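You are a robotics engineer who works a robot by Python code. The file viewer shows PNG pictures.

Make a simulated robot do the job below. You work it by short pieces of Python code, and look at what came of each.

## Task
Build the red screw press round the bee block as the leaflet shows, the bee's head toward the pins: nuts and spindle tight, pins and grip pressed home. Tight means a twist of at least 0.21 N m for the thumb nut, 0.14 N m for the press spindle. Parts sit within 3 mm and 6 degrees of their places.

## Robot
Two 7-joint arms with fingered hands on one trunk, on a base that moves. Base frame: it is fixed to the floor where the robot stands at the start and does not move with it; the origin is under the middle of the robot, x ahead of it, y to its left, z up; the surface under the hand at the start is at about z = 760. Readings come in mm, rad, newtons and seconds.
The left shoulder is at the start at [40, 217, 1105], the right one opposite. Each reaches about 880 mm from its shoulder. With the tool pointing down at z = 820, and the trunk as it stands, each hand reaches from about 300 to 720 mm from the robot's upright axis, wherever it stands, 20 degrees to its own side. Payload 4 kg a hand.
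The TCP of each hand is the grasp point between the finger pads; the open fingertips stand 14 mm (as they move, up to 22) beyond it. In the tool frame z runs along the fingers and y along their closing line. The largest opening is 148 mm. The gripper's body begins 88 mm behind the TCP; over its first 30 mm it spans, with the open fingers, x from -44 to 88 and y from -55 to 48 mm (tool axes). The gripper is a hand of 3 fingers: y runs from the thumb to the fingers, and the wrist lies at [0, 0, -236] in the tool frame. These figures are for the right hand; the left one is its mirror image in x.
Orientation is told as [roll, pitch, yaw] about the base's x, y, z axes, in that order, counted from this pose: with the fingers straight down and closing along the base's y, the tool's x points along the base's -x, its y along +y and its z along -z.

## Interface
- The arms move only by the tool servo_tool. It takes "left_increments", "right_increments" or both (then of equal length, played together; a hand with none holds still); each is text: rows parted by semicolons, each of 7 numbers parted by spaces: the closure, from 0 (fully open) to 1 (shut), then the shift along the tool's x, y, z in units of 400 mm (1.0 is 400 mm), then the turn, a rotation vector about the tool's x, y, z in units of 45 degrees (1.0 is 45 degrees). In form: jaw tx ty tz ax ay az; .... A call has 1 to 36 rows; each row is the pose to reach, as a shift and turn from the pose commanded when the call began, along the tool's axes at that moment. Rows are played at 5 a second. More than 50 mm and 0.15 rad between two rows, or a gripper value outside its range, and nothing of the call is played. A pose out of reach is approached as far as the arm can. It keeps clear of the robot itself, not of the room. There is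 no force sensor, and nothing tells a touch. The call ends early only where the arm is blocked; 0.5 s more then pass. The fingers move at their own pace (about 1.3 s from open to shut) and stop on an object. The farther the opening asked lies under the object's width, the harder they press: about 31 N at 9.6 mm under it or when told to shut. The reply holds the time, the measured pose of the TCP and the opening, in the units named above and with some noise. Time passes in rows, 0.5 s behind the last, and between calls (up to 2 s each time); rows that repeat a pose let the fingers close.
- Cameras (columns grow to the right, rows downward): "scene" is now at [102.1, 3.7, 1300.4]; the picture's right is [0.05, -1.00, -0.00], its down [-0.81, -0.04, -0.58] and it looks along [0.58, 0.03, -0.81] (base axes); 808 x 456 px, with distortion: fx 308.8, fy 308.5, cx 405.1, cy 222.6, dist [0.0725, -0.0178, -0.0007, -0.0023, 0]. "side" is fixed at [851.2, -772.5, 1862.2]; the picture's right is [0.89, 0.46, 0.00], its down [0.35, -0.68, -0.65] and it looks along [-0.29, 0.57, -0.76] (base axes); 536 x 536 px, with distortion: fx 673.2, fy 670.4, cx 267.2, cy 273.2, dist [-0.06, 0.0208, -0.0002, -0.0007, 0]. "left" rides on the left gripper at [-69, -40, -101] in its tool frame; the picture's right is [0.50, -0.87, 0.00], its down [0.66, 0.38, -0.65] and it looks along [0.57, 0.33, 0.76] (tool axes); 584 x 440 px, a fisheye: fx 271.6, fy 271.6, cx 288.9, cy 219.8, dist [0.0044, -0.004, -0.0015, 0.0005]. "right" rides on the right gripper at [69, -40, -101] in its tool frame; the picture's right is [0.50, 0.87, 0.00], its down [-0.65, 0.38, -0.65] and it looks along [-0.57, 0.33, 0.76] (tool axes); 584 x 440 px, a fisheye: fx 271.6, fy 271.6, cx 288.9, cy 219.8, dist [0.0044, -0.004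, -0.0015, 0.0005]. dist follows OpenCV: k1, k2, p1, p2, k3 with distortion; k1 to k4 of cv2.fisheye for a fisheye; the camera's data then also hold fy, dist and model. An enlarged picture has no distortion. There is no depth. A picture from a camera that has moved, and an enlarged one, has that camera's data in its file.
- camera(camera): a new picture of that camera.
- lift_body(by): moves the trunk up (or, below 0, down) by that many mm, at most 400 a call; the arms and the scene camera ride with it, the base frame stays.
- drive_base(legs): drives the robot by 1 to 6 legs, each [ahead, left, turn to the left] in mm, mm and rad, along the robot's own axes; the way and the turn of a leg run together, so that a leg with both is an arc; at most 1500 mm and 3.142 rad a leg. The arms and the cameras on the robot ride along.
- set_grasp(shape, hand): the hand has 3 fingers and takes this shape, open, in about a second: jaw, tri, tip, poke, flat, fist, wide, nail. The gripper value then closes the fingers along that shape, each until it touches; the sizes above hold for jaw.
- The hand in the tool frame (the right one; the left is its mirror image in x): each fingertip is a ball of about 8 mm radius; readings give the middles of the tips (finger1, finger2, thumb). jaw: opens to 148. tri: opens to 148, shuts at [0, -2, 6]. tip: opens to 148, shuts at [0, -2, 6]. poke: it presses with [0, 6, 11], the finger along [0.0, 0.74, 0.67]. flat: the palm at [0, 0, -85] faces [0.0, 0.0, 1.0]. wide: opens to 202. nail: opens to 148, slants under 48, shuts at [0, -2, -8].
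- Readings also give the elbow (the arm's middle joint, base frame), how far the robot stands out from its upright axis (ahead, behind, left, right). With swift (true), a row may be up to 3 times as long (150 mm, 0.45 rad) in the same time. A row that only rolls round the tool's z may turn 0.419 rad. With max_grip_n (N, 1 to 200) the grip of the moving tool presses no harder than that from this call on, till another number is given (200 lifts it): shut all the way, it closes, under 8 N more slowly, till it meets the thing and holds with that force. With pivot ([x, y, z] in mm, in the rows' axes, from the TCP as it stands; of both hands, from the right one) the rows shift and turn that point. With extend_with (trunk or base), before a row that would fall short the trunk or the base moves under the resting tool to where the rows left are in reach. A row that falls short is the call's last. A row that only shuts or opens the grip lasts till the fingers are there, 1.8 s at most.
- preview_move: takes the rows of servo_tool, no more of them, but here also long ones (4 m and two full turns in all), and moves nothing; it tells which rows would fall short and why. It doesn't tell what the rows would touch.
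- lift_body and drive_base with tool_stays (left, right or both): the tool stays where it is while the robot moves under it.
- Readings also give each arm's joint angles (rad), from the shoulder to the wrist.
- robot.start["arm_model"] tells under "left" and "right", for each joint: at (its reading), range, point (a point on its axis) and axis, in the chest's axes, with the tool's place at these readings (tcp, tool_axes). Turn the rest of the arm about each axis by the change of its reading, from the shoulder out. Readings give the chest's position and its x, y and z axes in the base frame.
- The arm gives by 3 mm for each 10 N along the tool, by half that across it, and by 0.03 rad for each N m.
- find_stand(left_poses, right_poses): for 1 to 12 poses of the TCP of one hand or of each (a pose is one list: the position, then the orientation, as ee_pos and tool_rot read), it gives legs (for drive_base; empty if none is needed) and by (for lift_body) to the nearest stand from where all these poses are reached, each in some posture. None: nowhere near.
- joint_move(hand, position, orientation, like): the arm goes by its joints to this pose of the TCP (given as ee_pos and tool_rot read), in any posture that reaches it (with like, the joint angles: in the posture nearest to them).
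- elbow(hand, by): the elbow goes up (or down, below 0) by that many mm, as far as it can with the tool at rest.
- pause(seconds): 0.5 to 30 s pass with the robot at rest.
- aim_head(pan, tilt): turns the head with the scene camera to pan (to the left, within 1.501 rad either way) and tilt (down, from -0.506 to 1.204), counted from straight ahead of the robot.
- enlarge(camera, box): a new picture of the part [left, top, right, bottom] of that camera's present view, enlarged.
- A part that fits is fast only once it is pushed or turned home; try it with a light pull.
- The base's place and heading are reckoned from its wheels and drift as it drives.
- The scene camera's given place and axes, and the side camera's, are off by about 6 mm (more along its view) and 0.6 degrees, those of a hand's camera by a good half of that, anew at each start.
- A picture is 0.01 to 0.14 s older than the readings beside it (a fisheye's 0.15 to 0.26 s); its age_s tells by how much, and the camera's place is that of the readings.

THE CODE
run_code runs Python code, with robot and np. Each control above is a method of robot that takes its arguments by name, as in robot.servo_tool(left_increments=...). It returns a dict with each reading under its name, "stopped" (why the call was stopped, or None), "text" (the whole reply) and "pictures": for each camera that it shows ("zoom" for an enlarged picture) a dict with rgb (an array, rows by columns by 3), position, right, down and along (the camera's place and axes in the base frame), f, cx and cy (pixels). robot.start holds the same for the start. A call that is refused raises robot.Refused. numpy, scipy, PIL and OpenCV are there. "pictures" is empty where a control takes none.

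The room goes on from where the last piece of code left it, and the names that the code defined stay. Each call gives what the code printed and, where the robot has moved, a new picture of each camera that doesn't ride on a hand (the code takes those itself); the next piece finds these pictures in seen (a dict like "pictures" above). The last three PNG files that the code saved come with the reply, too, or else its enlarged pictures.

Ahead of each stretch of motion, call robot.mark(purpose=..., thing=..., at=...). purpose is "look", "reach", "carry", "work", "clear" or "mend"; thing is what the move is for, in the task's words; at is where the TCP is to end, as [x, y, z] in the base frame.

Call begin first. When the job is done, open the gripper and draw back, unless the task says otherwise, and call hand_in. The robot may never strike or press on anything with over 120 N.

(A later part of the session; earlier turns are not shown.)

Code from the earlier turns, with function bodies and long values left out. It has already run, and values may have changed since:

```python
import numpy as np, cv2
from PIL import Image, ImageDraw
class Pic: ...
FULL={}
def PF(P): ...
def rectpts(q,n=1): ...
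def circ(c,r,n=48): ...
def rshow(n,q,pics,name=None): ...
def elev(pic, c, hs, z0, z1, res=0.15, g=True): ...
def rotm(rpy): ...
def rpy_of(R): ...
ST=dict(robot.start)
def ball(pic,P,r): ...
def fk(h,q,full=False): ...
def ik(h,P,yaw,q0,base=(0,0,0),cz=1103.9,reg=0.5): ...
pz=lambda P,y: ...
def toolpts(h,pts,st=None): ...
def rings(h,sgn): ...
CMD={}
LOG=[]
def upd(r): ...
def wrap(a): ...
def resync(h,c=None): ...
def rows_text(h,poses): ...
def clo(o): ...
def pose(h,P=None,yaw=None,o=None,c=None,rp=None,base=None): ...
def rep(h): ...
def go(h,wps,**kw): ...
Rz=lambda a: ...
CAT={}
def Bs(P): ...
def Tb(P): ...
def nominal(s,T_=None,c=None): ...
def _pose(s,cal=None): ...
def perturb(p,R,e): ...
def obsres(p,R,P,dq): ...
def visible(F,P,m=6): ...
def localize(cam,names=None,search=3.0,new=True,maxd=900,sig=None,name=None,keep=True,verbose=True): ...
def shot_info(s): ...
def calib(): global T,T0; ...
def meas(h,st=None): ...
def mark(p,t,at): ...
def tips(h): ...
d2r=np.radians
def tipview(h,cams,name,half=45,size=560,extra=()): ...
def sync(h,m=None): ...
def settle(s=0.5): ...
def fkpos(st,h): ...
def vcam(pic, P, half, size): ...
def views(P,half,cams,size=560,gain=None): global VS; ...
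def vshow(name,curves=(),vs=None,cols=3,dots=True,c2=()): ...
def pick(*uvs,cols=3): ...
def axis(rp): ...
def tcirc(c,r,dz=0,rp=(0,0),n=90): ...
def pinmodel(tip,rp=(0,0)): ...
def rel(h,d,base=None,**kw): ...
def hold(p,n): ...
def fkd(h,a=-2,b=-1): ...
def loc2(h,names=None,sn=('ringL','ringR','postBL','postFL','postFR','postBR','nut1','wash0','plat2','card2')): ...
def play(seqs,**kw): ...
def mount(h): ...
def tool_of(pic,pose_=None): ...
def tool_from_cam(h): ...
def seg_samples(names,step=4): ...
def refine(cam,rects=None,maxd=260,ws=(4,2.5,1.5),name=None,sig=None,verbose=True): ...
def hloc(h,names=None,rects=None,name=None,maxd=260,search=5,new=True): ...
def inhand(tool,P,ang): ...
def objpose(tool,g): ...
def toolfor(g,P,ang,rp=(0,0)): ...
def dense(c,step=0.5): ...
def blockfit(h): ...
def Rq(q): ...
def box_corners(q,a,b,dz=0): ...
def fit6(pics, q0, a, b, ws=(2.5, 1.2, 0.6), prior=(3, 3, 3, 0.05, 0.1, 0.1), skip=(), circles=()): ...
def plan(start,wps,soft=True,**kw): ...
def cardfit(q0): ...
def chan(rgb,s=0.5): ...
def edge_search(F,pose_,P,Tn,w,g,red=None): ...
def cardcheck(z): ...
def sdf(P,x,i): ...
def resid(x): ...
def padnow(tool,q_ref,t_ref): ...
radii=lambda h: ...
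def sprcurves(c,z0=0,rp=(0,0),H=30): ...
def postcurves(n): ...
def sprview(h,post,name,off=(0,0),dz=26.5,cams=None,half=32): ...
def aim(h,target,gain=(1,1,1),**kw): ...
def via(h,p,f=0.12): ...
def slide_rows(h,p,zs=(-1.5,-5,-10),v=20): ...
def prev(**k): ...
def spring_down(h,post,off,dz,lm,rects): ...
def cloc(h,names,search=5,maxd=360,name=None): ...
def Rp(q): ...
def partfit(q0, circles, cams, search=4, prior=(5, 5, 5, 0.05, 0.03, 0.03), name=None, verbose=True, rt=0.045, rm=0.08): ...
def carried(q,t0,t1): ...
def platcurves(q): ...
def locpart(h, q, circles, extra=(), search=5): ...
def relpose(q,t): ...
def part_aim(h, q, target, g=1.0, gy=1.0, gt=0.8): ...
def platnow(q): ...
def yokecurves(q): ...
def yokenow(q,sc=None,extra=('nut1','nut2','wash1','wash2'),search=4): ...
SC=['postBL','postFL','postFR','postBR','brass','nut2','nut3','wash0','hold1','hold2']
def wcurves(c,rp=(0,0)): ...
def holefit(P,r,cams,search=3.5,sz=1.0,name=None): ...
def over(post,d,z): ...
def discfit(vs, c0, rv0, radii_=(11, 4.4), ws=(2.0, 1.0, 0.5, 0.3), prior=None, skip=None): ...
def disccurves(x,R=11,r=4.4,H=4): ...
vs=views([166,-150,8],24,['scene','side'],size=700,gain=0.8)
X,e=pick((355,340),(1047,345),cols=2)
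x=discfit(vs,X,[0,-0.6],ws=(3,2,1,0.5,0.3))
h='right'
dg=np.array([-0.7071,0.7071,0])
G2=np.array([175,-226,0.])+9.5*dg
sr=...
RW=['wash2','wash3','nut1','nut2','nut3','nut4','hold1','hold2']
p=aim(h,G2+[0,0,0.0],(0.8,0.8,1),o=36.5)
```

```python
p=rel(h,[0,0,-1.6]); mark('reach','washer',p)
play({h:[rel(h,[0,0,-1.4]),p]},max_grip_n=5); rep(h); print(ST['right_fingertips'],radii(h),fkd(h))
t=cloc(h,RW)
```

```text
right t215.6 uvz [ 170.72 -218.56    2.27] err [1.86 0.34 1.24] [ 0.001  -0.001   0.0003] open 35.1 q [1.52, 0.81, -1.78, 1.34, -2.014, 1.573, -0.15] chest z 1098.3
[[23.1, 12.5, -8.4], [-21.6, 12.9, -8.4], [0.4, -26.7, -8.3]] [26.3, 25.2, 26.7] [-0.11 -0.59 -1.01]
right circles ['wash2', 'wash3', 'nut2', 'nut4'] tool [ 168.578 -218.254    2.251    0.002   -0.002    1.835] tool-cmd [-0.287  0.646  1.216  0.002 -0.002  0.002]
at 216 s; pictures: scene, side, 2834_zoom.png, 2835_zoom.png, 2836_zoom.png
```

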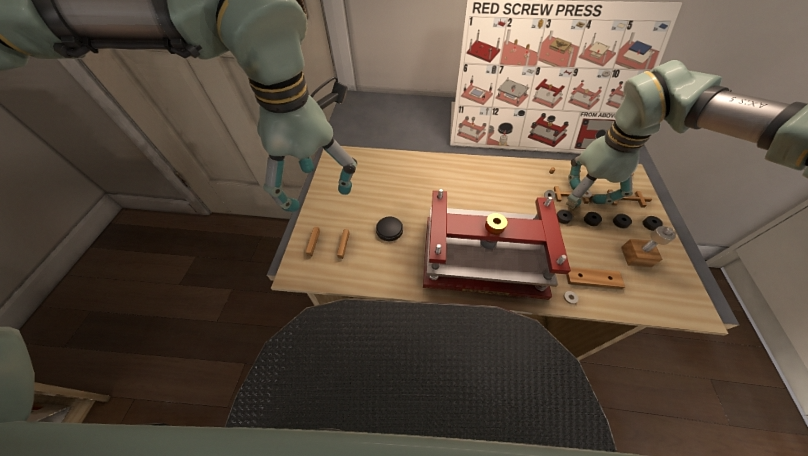

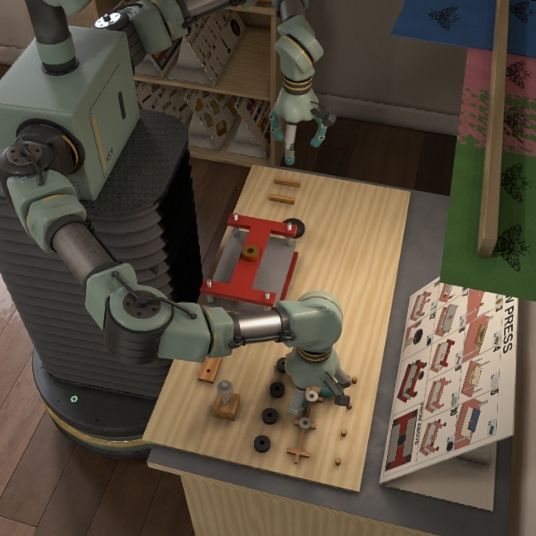

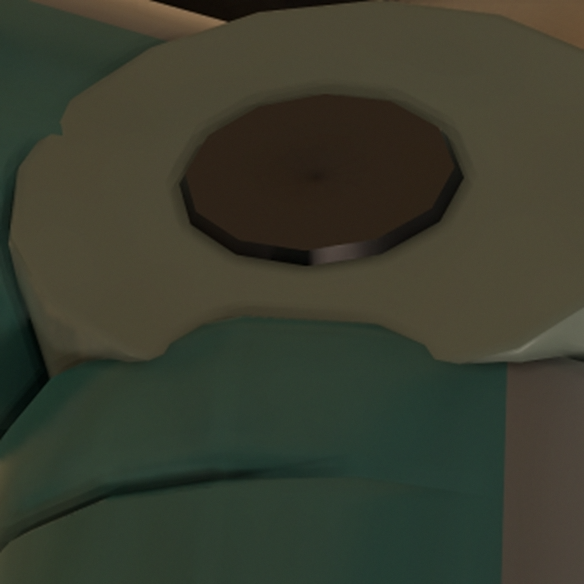

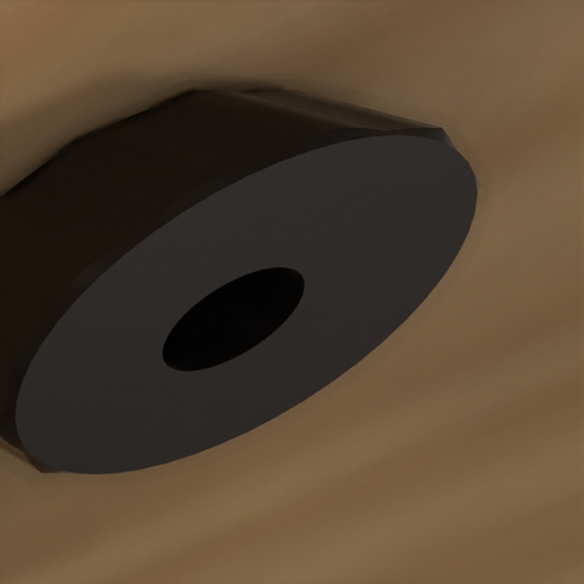

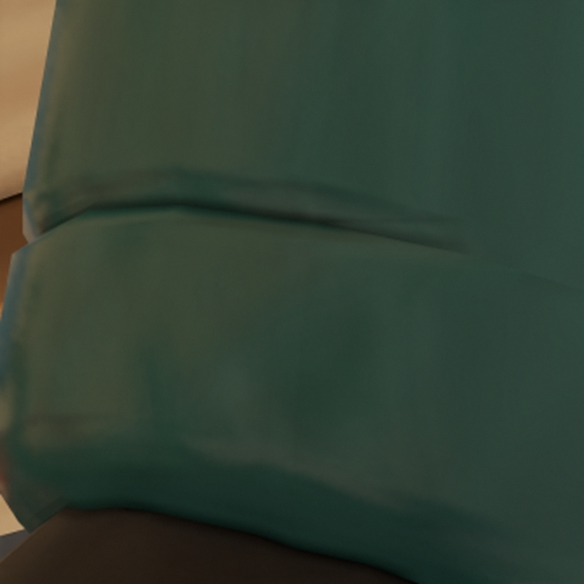

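```python
p1=rel(h,[0,-0.4,2.3]); p2=pose(h,c=1,base=p1); mark('reach','washer',p1)
play({h:[p1,p2,p2,p2]},max_grip_n=5); rep(h); print(ST['right_fingertips'],radii(h))
CAT.pop('wash2'); RW=['wash3','nut1','nut2','nut3','nut4','hold1','hold2']
t=cloc(h,RW); localize('scene',SC)
vs=views([174,-225,12],26,['right','scene','side'],size=520,gain=0.8)
x=discfit([vs[0],vs[2]],[174.5,-225.5,12],[0,0],ws=(2.5,1.5,0.7,0.4)); print((x[:3]-t[:3]).round(2)); vshow('a.png',disccurves(x))
```

```text
right t217.4 uvz [ 170.44 -218.9     4.07] err [1.57 0.4  0.74] [ 0.001  -0.001   0.0003] open 14.5 q [1.524, 0.813, -1.78, 1.346, -2.014, 1.576, -0.152] chest z 1098.3
[[15.9, 10.1, -9.6], [-4.8, 2.8, -7.7], [-0.1, -18.8, -7.5]] [18.8, 5.6, 18.8]
right circles ['wash3', 'nut2', 'nut4', 'hold1'] tool [ 168.04  -218.791    3.694    0.002   -0.002    1.835] tool-cmd [-0.826  0.509  0.359  0.002 -0.002  0.003]
loc scene 10 shift [-0.03 -0.33  0.06] [0.     0.     0.0003] res 0.04 
disc [ 171.73 -225.38   11.68] tilt deg [13.5 22.8] n 55 81
[ 3.69 -6.58  7.98]
at 217 s; pictures: scene, side, a.png
```

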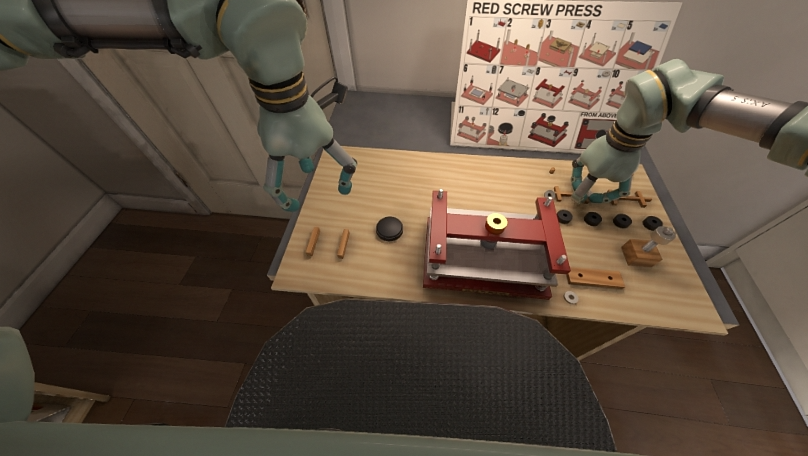

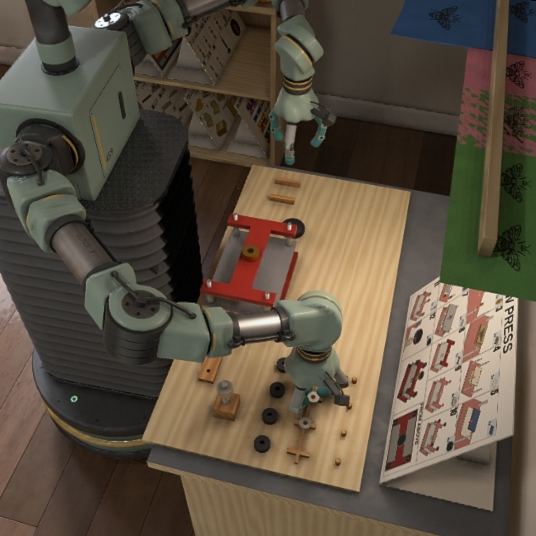

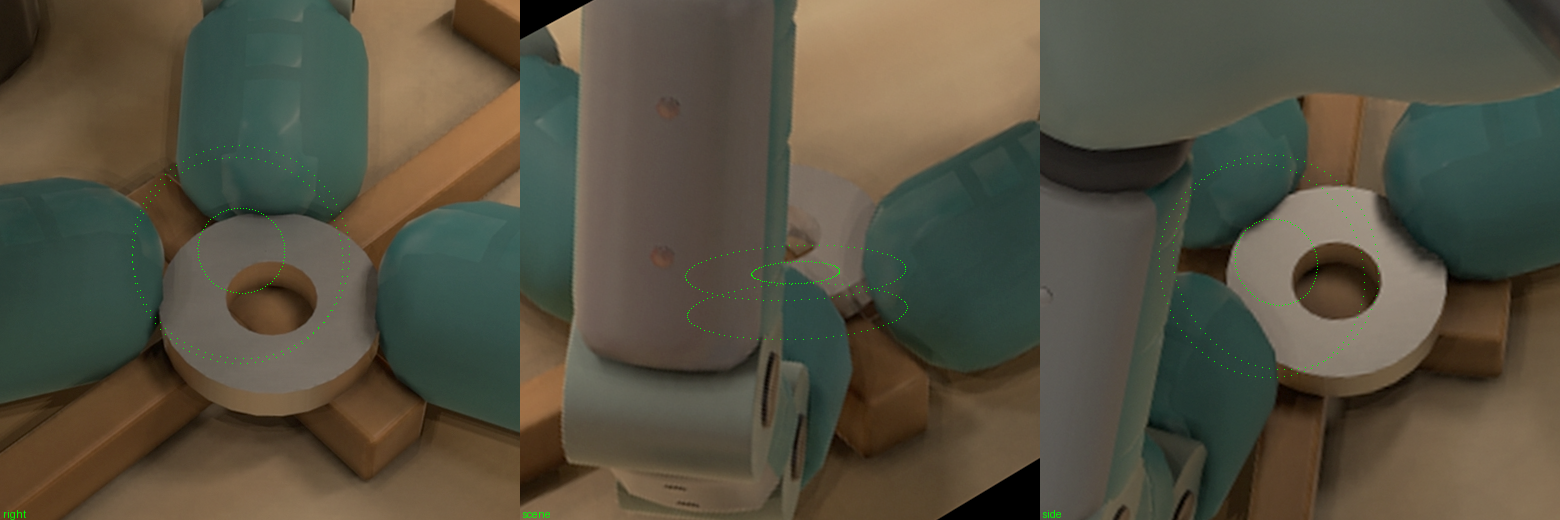

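```python
X,e=pick((272,298),(1337,280)); print(X.round(2),e)
x=discfit([vs[0],vs[2]],X,[0,0],ws=(1.0,0.6,0.4),prior=[3,3,3,0.15,0.15]); print((x[:3]-t[:3]).round(2)); vshow('a.png',disccurves(x))
Tt=t[:3]+np.array(ST['right_fingertips'])@rotm(t[3:]).T; print(Tt.round(1)); d=Tt-x[:3]; print(np.hypot(d[:,0],d[:,1]).round(1),np.degrees(np.arctan2(d[:,1],d[:,0])).round(0),d[:,2].round(1))
```

```text
[ 177.98 -226.82   11.44] [0.19, 0.19]
disc [ 177.86 -226.78   11.38] tilt deg [-0.9  1. ] n 188 232
[ 9.82 -7.99  7.69]
[[ 162.5 -236.8   13.3]
 [ 164.1 -214.9   11.4]
 [ 186.2 -213.8   11.2]]
[18.4 18.2 15.4] [-147.  139.   57.] [ 1.9  0.  -0.2]
at 217 s; pictures: a.png
```

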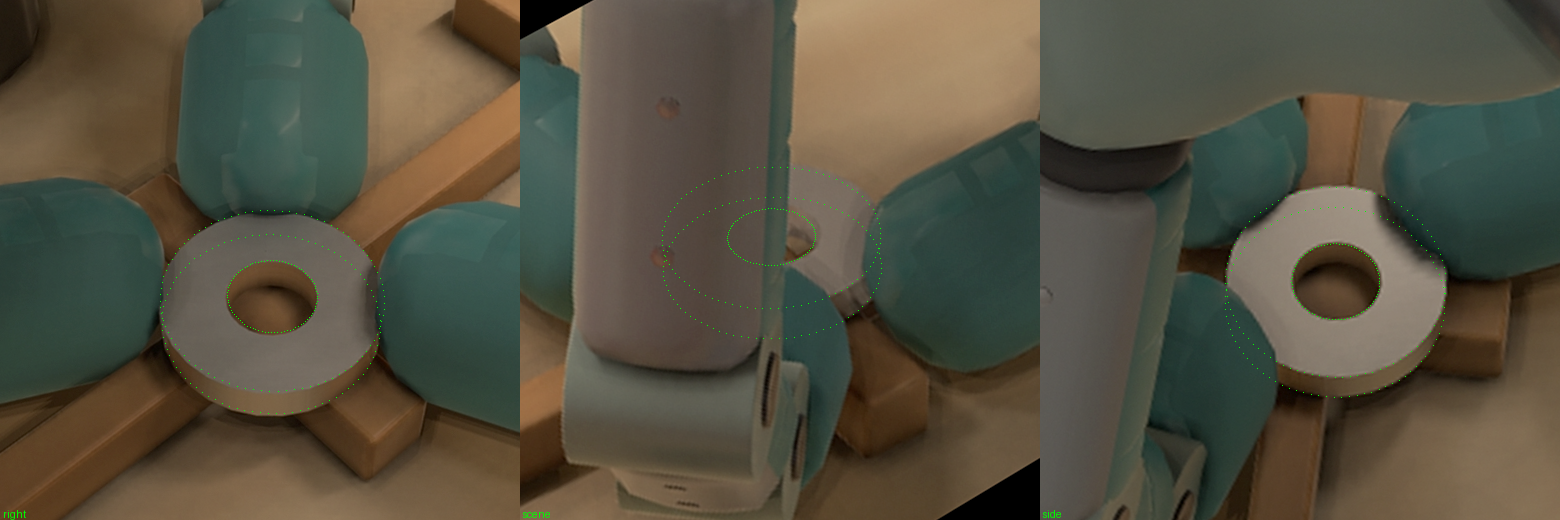

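```python
rows=[rel(h,[0,0,d]) for d in (2,5,9,11.8,12)]; mark('carry','washer',[57,92,118])
play({h:rows},max_grip_n=5); rep(h); print(ST['right_fingertips'],radii(h))
def washnow(d,lm,name='a.png',cams=('right','scene','side'),c2=(),ws=(1.5,1.0,0.6,0.4),rv=(0,0),use=None):
    t=cloc(h,lm); localize('scene',SC,verbose=False)
    X=holefit(t[:3]+d,4.4,list(cams),sz=0.7)
    vs=views(X,26,list(cams),size=520,gain=0.8)
    x=discfit([vs[i] for i in (use or range(len(vs)))],X,rv,ws=ws,prior=[2,2,1,0.15,0.15]); vshow(name,disccurves(x),c2=c2)
    Tt=t[:3]+np.array(ST[h+'_fingertips'])@rotm(t[3:]).T; e=Tt-x[:3]
    print('in hand',(x[:3]-t[:3]).round(2),'tips r',np.hypot(e[:,0],e[:,1]).round(1),np.degrees(np.arctan2(e[:,1],e[:,0])).round(0),'z',e[:,2].round(1))
    return t,x
t,x=washnow([10,-8.3,8.3],RW,use=(0,2))
```

```text
right t219.0 uvz [ 169.56 -218.29   15.77] err [0.69 1.01 0.44] [ 0.001  -0.001   0.0003] open 0.3 q [1.548, 0.817, -1.784, 1.354, -2.012, 1.6, -0.159] chest z 1098.3
[[8.6, 4.8, -7.6], [-3.6, 2.9, -8.2], [-0.4, -11.1, -6.9]] [9.8, 4.6, 11.1]
right circles ['wash3', 'nut2', 'nut4', 'hold1'] tool [ 168.489 -218.659   15.487    0.001   -0.002    1.835] tool-cmd [-0.376  0.641  0.153  0.001 -0.002  0.003]
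hole [ 178.49 -226.96   23.79] {}
disc [ 178.71 -226.02   23.91] tilt deg [8.3 5.7] n 36 59
in hand [10.22 -7.36  8.42] tips r [12.8 17.2 10.6] [-170.  144.   88.] z [-0.8 -0.2 -1.5]
at 219 s; pictures: scene, side, a.png
```

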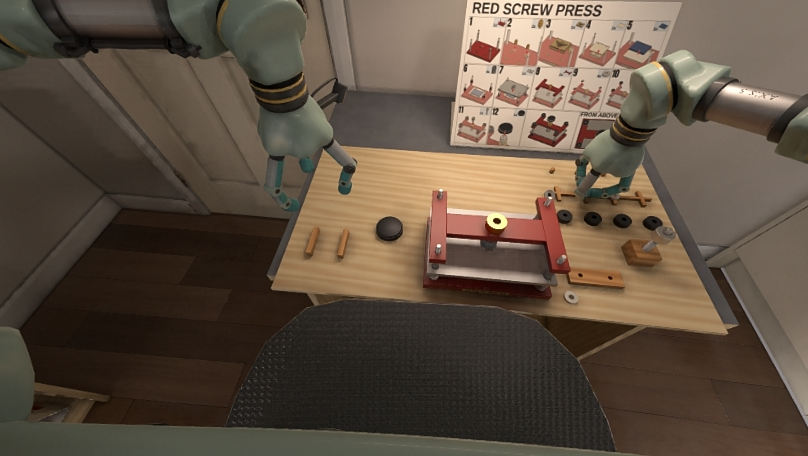

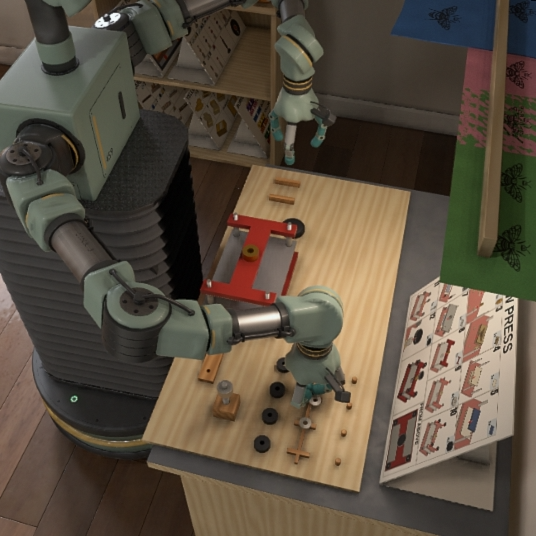

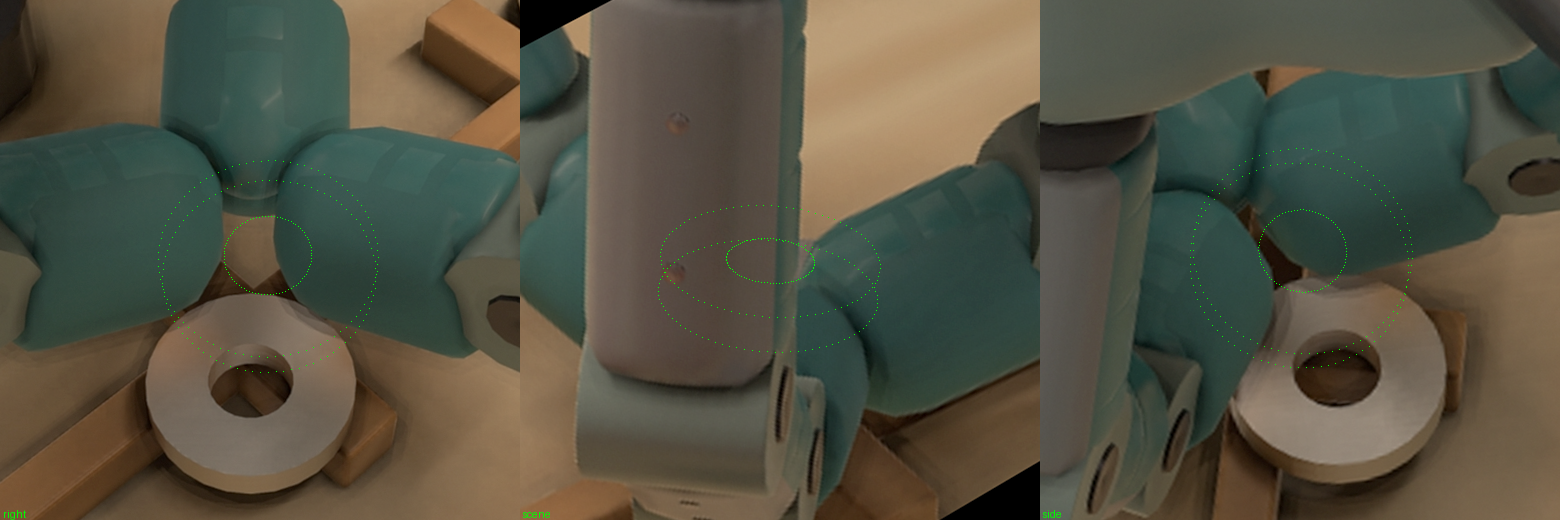

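```python
X,e=pick((250,381),(1337,368)); print(X.round(2),e)
x=discfit([VS[0],VS[2]],[X[0],X[1],12],[0,0],ws=(1.0,0.6,0.4),prior=[3,3,0.1,0.1,0.1]); W2=x[:3].copy()
p=aim(h,[W2[0],W2[1],19.5],yaw=d2r(150),o=34)
sr=plan(CMD[h],[rel(h,[0,0,6],o=6),p],v=10,rnd=3); prev(right=sr); mark('mend','washer',p)
play({h:sr},max_grip_n=5); rep(h); print(ST['right_fingertips'])
RW=['wash3','nut1','nut2','nut3','nut4','hold1','hold2','postBR']
t,x=washnow(W2-[W2[0],W2[1],19.5],RW); 
```

```text
[ 182.89 -232.43   11.99] [0.09, 0.09]
disc [ 182.82 -232.36   11.99] tilt deg [ 0.3 -0.2] n 261 264
rows {'right': 10} ok
right t221.3 uvz [ 185.14 -232.41   18.17] err [ 1.95  0.59 -1.17] [ 0.005  -0.004   0.0009] open 32.4 q [1.588, 0.784, -1.859, 1.251, -1.936, 1.567, -1.012] chest z 1098.3
[[20.9, 11.2, -7.7], [-21.0, 12.8, -7.6], [0.2, -25.0, -8.8]]
right circles ['wash3', 'nut1', 'nut3', 'hold1'] tool [ 182.418 -232.838   18.677    0.      -0.007    2.613] tool-cmd [-0.779  0.162 -0.67   0.    -0.007 -0.005]
hole [ 182.79 -232.39   12.02] {'right': 0.01, 'scene': 0.05, 'side': 0.04}
disc [ 182.82 -232.36   12.  ] tilt deg [ 0.6 -0. ] n 393 399
in hand [ 0.4   0.48 -6.68] tips r [24.  25.  24.4] [ -60. -178.   59.] z [14.2 14.4 15.5]
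at 221 s; pictures: scene, side, a.png
```

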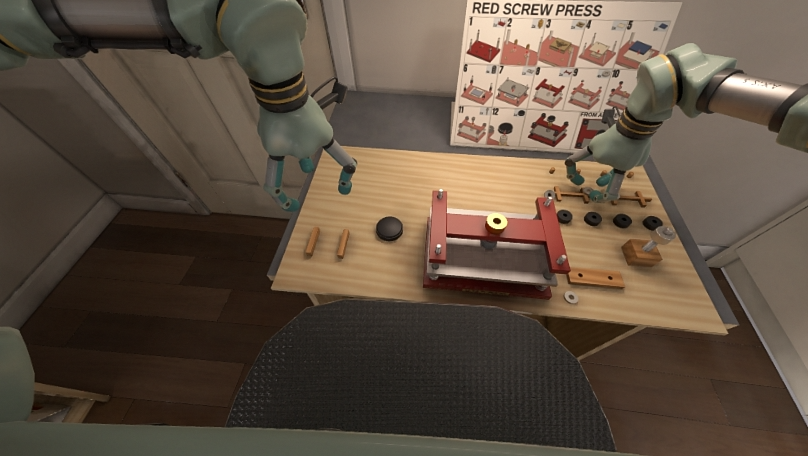

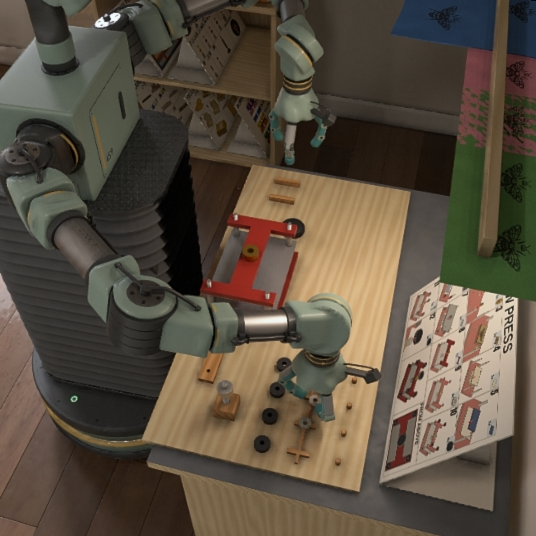

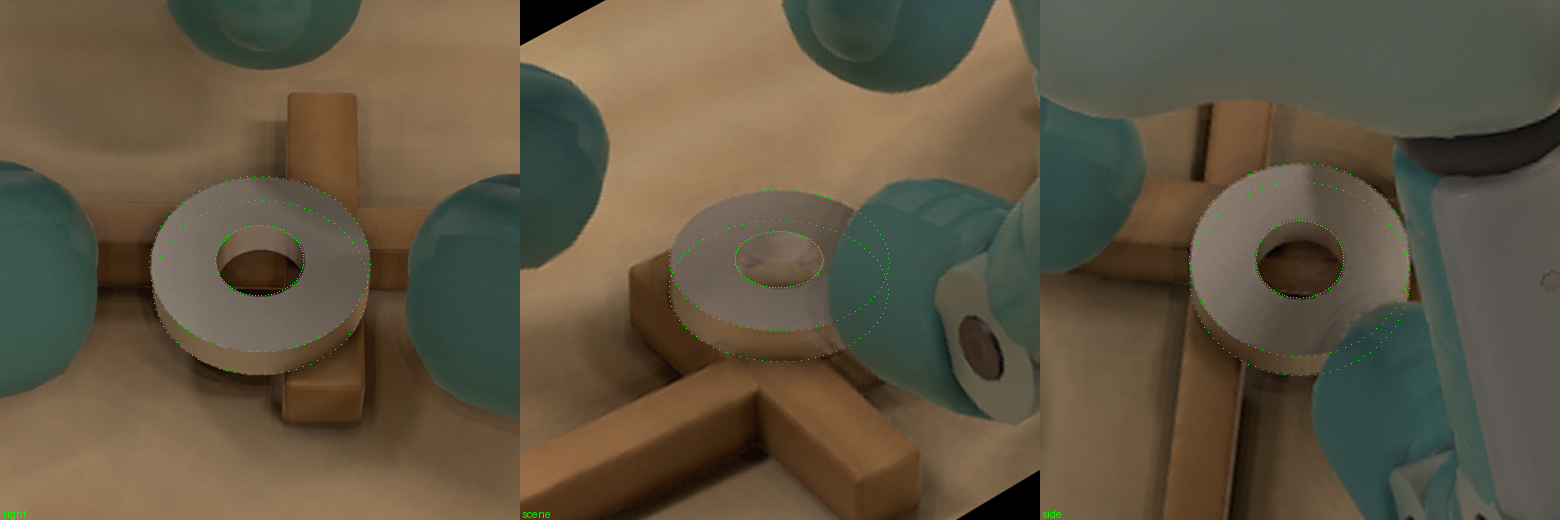

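```python
W2=x[:3].copy()
p=aim(h,[W2[0],W2[1],10.1],(0.6,0.6,1)); mark('mend','washer',p)
play({h:plan(CMD[h],[p],v=5)},max_grip_n=5); rep(h); print(ST['right_fingertips'])
t=cloc(h,RW)
```

```text
right t222.9 uvz [ 183.11 -232.35    8.97] err [-0.33  0.37 -1.8 ] [ 0.008  -0.004  -0.0001] open 32.4 q [1.571, 0.78, -1.857, 1.244, -1.936, 1.552, -1.007] chest z 1098.3
[[20.9, 11.2, -7.7], [-21.0, 12.8, -7.6], [0.2, -25.0, -8.8]]
right circles ['wash3', 'nut1', 'nut2', 'nut3'] tool [ 183.158 -232.982    9.42     0.007   -0.005    2.619] tool-cmd [-0.278 -0.27  -1.351  0.007 -0.005  0.001]
at 223 s; pictures: scene, side, 2922_zoom.png, 2923_zoom.png, 2924_zoom.png
```

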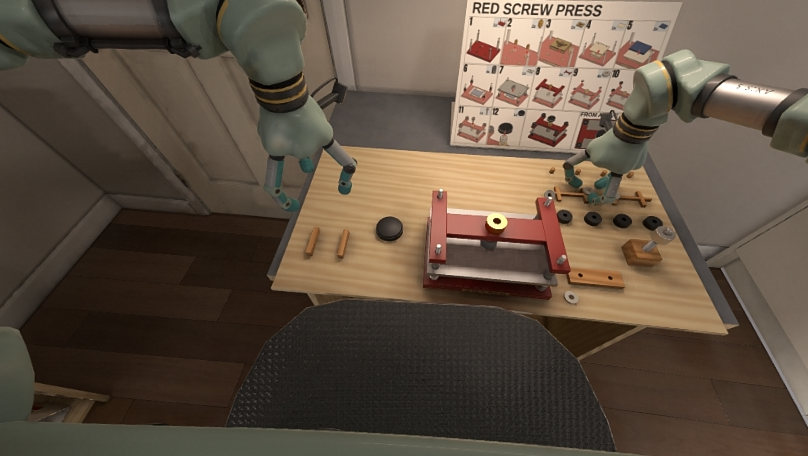

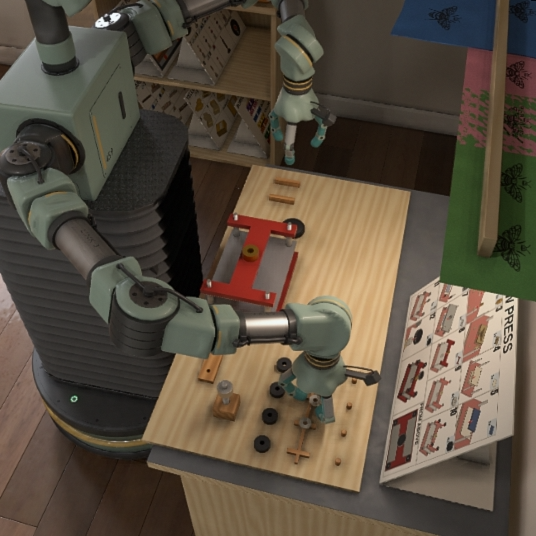

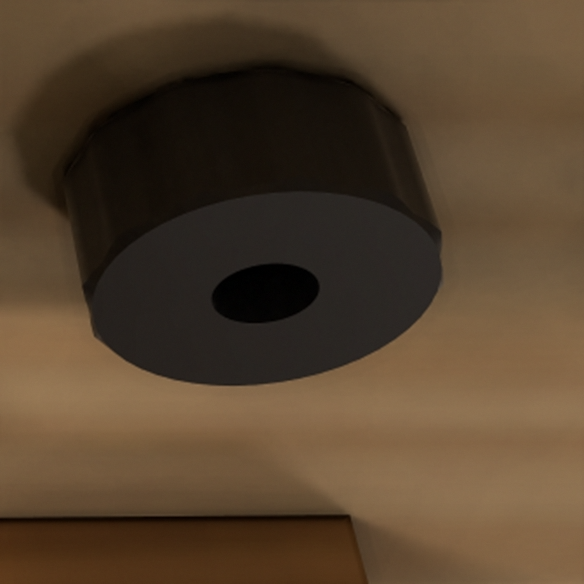

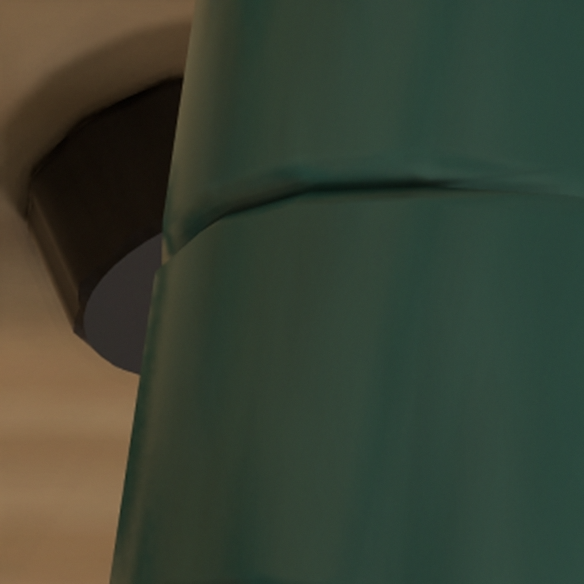

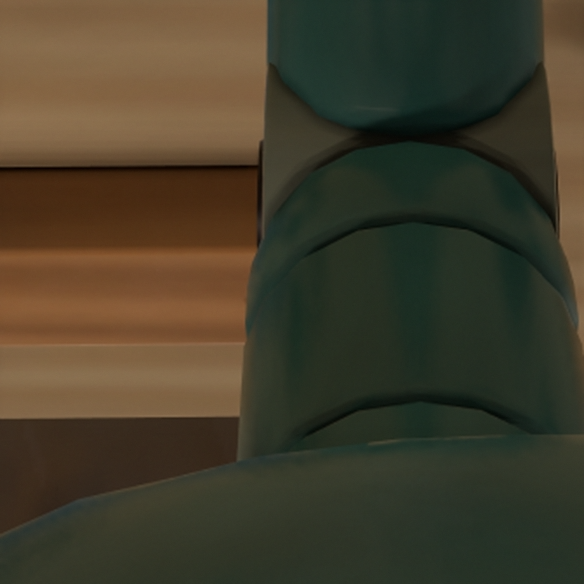

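```python
p1=rel(h,[-0.1,0.3,1.1]); mark('mend','washer',p1)
play({h:[p1,p1]},max_grip_n=5); t=cloc(h,RW)
if 9.9<t[2]<11.0:
    p2=pose(h,c=1); play({h:[p2,p2,p2]},max_grip_n=5); rep(h); print(ST['right_fingertips'],radii(h))
    t,x=washnow(W2-t[:3],RW)
```

```text
right circles ['wash3', 'nut1', 'nut3', 'hold1'] tool [ 182.502 -232.461    9.527    0.007   -0.003    2.62 ] tool-cmd [-0.834 -0.049 -2.343  0.007 -0.003  0.002]
at 223 s; pictures: scene, side, 2932_zoom.png, 2933_zoom.png, 2934_zoom.png
```

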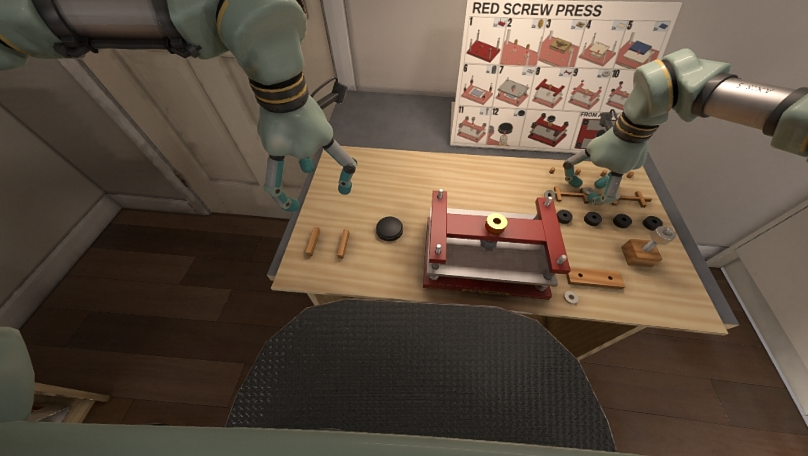

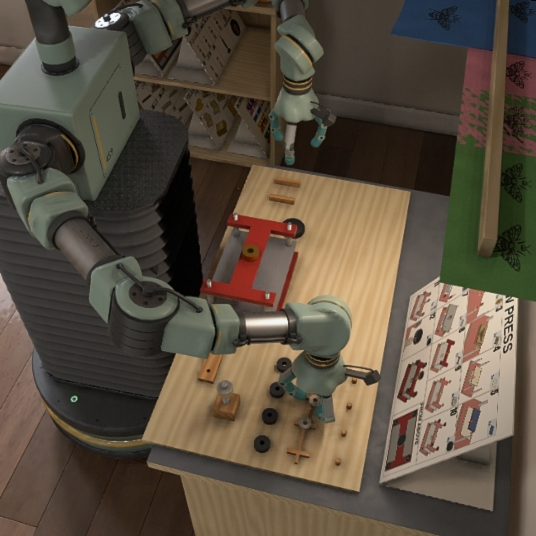

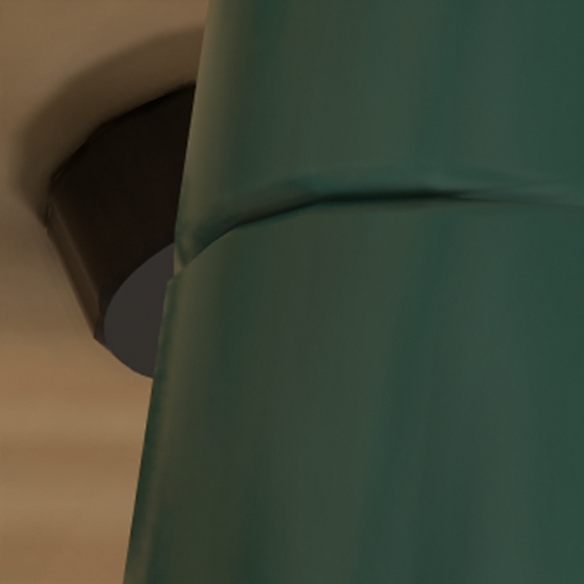

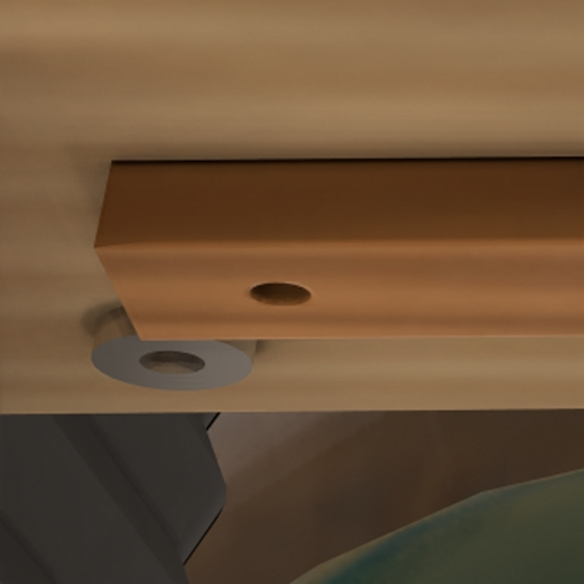

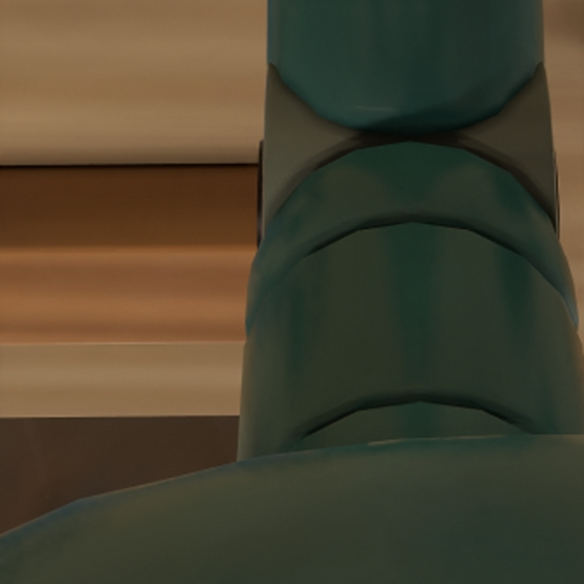

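```python
p1=rel(h,[0.1,0,0.85]); mark('mend','washer',p1)
play({h:[p1,p1]},max_grip_n=5); t=cloc(h,RW)
if 9.8<t[2]<11.0:
    p2=pose(h,c=1); play({h:[p2,p2,p2]},max_grip_n=5); rep(h); print(ST['right_fingertips'],radii(h))
    t,x=washnow(W2-t[:3],RW)
else: Image.fromarray(FULL['right'].rgb).save('a.png')
```

```text
right circles ['wash3', 'nut1', 'nut3', 'hold1'] tool [ 182.807 -232.48    11.047    0.007   -0.003    2.62 ] tool-cmd [-0.629 -0.067 -1.673  0.007 -0.003  0.002]
at 224 s; pictures: scene, side, a.png
```

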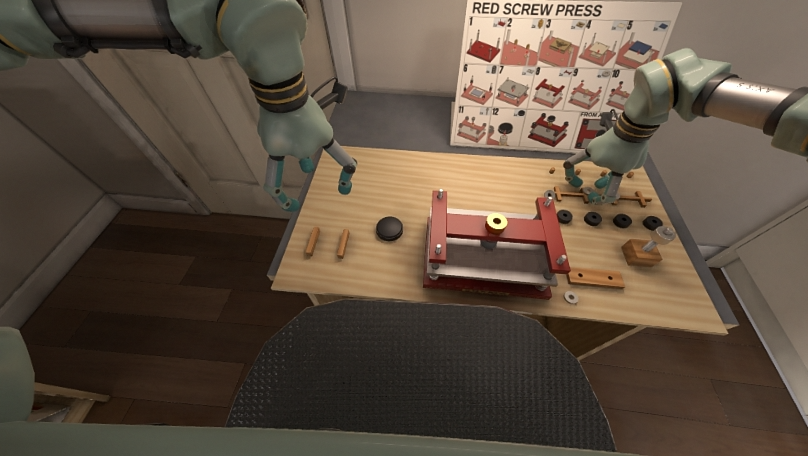

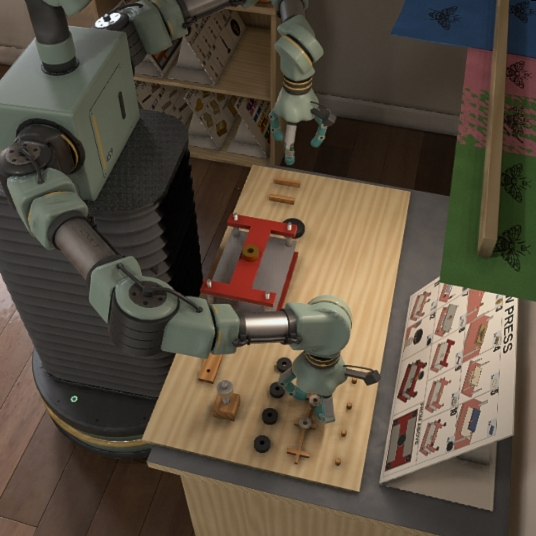

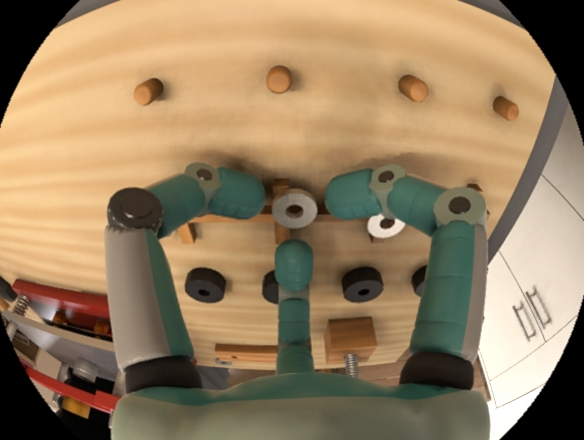

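```python
p1=rel(h,[0,0,-0.7]); p2=pose(h,c=1,base=p1); mark('mend','washer',p1)
play({h:[p1,p2,p2,p2]},max_grip_n=5); rep(h); print(ST['right_fingertips'],radii(h))
t,x=washnow(W2-t[:3],RW)
```

```text
right t226.2 uvz [ 185.89 -231.87   11.67] err [ 2.45  0.54 -0.35] [ 0.007  -0.003  -0.0001] open 0.2 q [1.574, 0.778, -1.857, 1.243, -1.936, 1.555, -1.007] chest z 1098.3
[[7.2, 3.2, -6.8], [-6.2, 3.1, -7.1], [0.4, -7.0, -7.3]] [7.9, 6.9, 7.0]
right circles ['nut1', 'nut3', 'hold1'] tool [ 183.081 -231.742   11.104    0.007   -0.004    2.62 ] tool-cmd [-0.355  0.671 -0.916  0.007 -0.004  0.002]
hole [ 180.76 -227.89   12.09] {'right': 0.0}
disc [ 180.87 -228.54   12.2 ] tilt deg [ 5.6 -7.4] n 18 25
in hand [-2.21  3.2   1.1 ] tips r [11.8  5.4  6.7] [ -54. -149.   24.] z [5.7 6.  6.2]
at 226 s; pictures: scene, side, a.png
```

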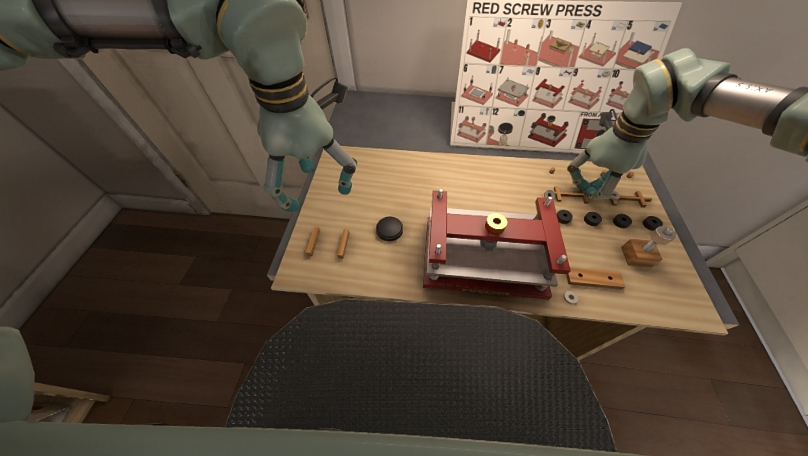

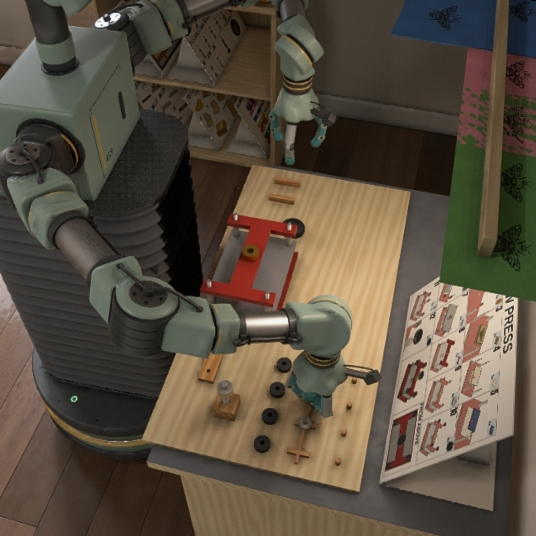

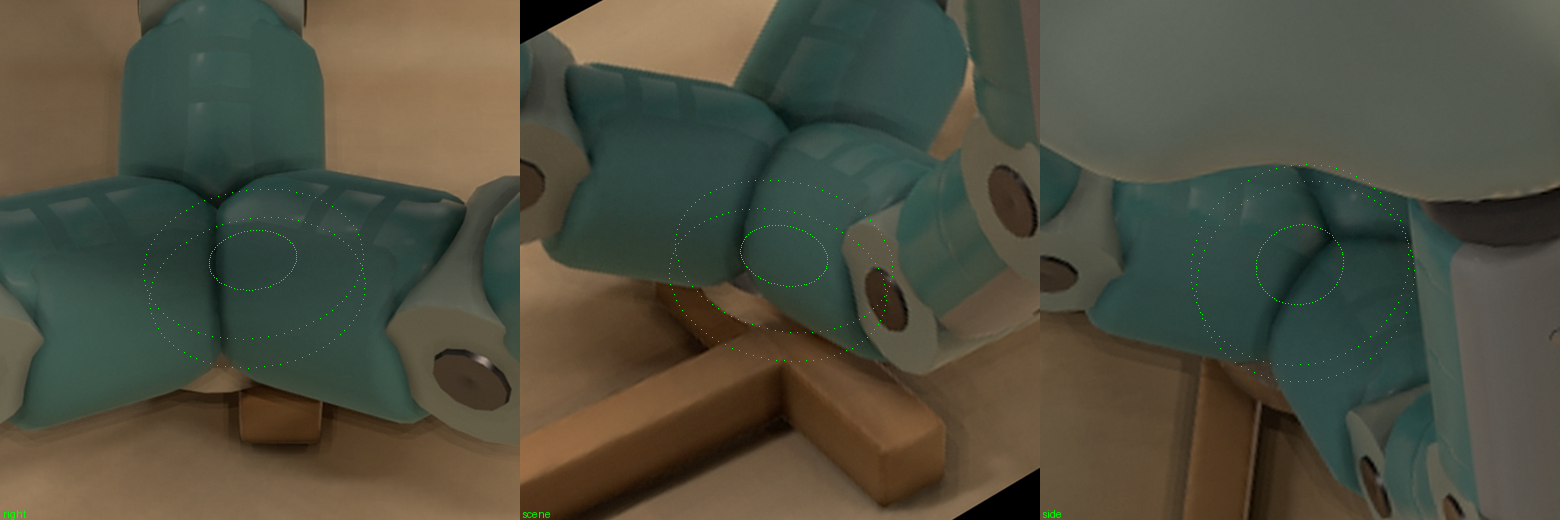

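```python
vs=views(W2-[0,0,2],20,['right','scene','side'],size=520,gain=0.6); vshow('a.png',disccurves(np.r_[W2,0,0]))
print(LOG[-1]['right_grip_width'])
```

```text
0.2
at 226 s; pictures: a.png
```

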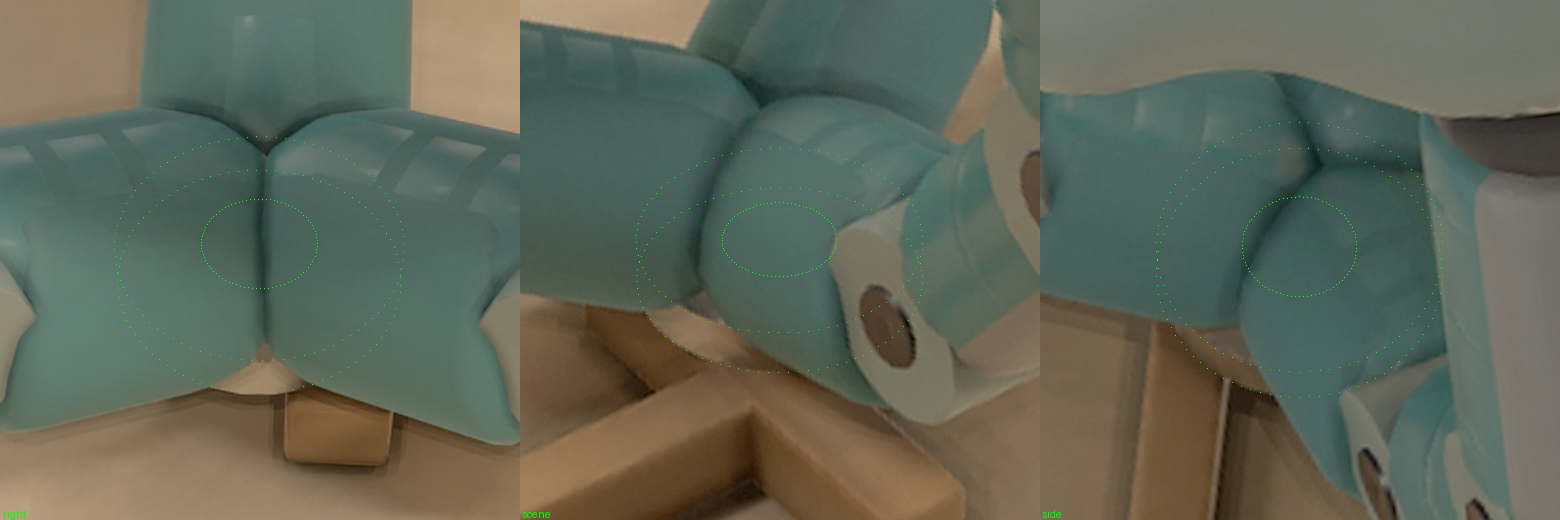

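```python
pa=rel(h,[0,0,4],o=5); pb=aim(h,[W2[0]-0.6,W2[1]-0.2,15],yaw=d2r(165),o=35); pc=pb.copy(); pc[2]-=15-4.9
sr=[pa]+plan(pa,[pb],v=10)+plan(pb,[pc],v=5); prev(right=sr); mark('mend','washer',pc)
play({h:sr},max_grip_n=5); rep(h); print(ST['right_fingertips'])
t,x=washnow(W2-[W2[0],W2[1],5],RW)
```

```text
rows {'right': 12} ok
right t228.7 uvz [ 185.04 -233.31    5.67] err [ 2.47 -0.08 -0.14] [ 0.003  -0.003  -0.0019] open 33.2 q [1.573, 0.78, -1.876, 1.241, -1.918, 1.529, -1.264] chest z 1098.3
[[22.2, 13.0, -7.6], [-22.7, 13.1, -8.1], [0.4, -24.9, -8.3]]
right circles ['wash3', 'nut1', 'nut2', 'nut3', 'nut4'] tool [ 182.179 -234.024    5.665    0.004   -0.003    2.88 ] tool-cmd [-0.39  -0.796 -0.151  0.004 -0.003  0.001]
hole [ 182.99 -232.31   12.1 ] {'right': 0.02, 'side': 0.02}
disc [ 182.98 -232.28   12.02] tilt deg [ 0.6 -0. ] n 407 413
in hand [0.8  1.75 6.35] tips r [26.5 27.4 23. ] [ -49. -162.   75.] z [1.2 1.9 1.9]
at 229 s; pictures: scene, side, a.png
```

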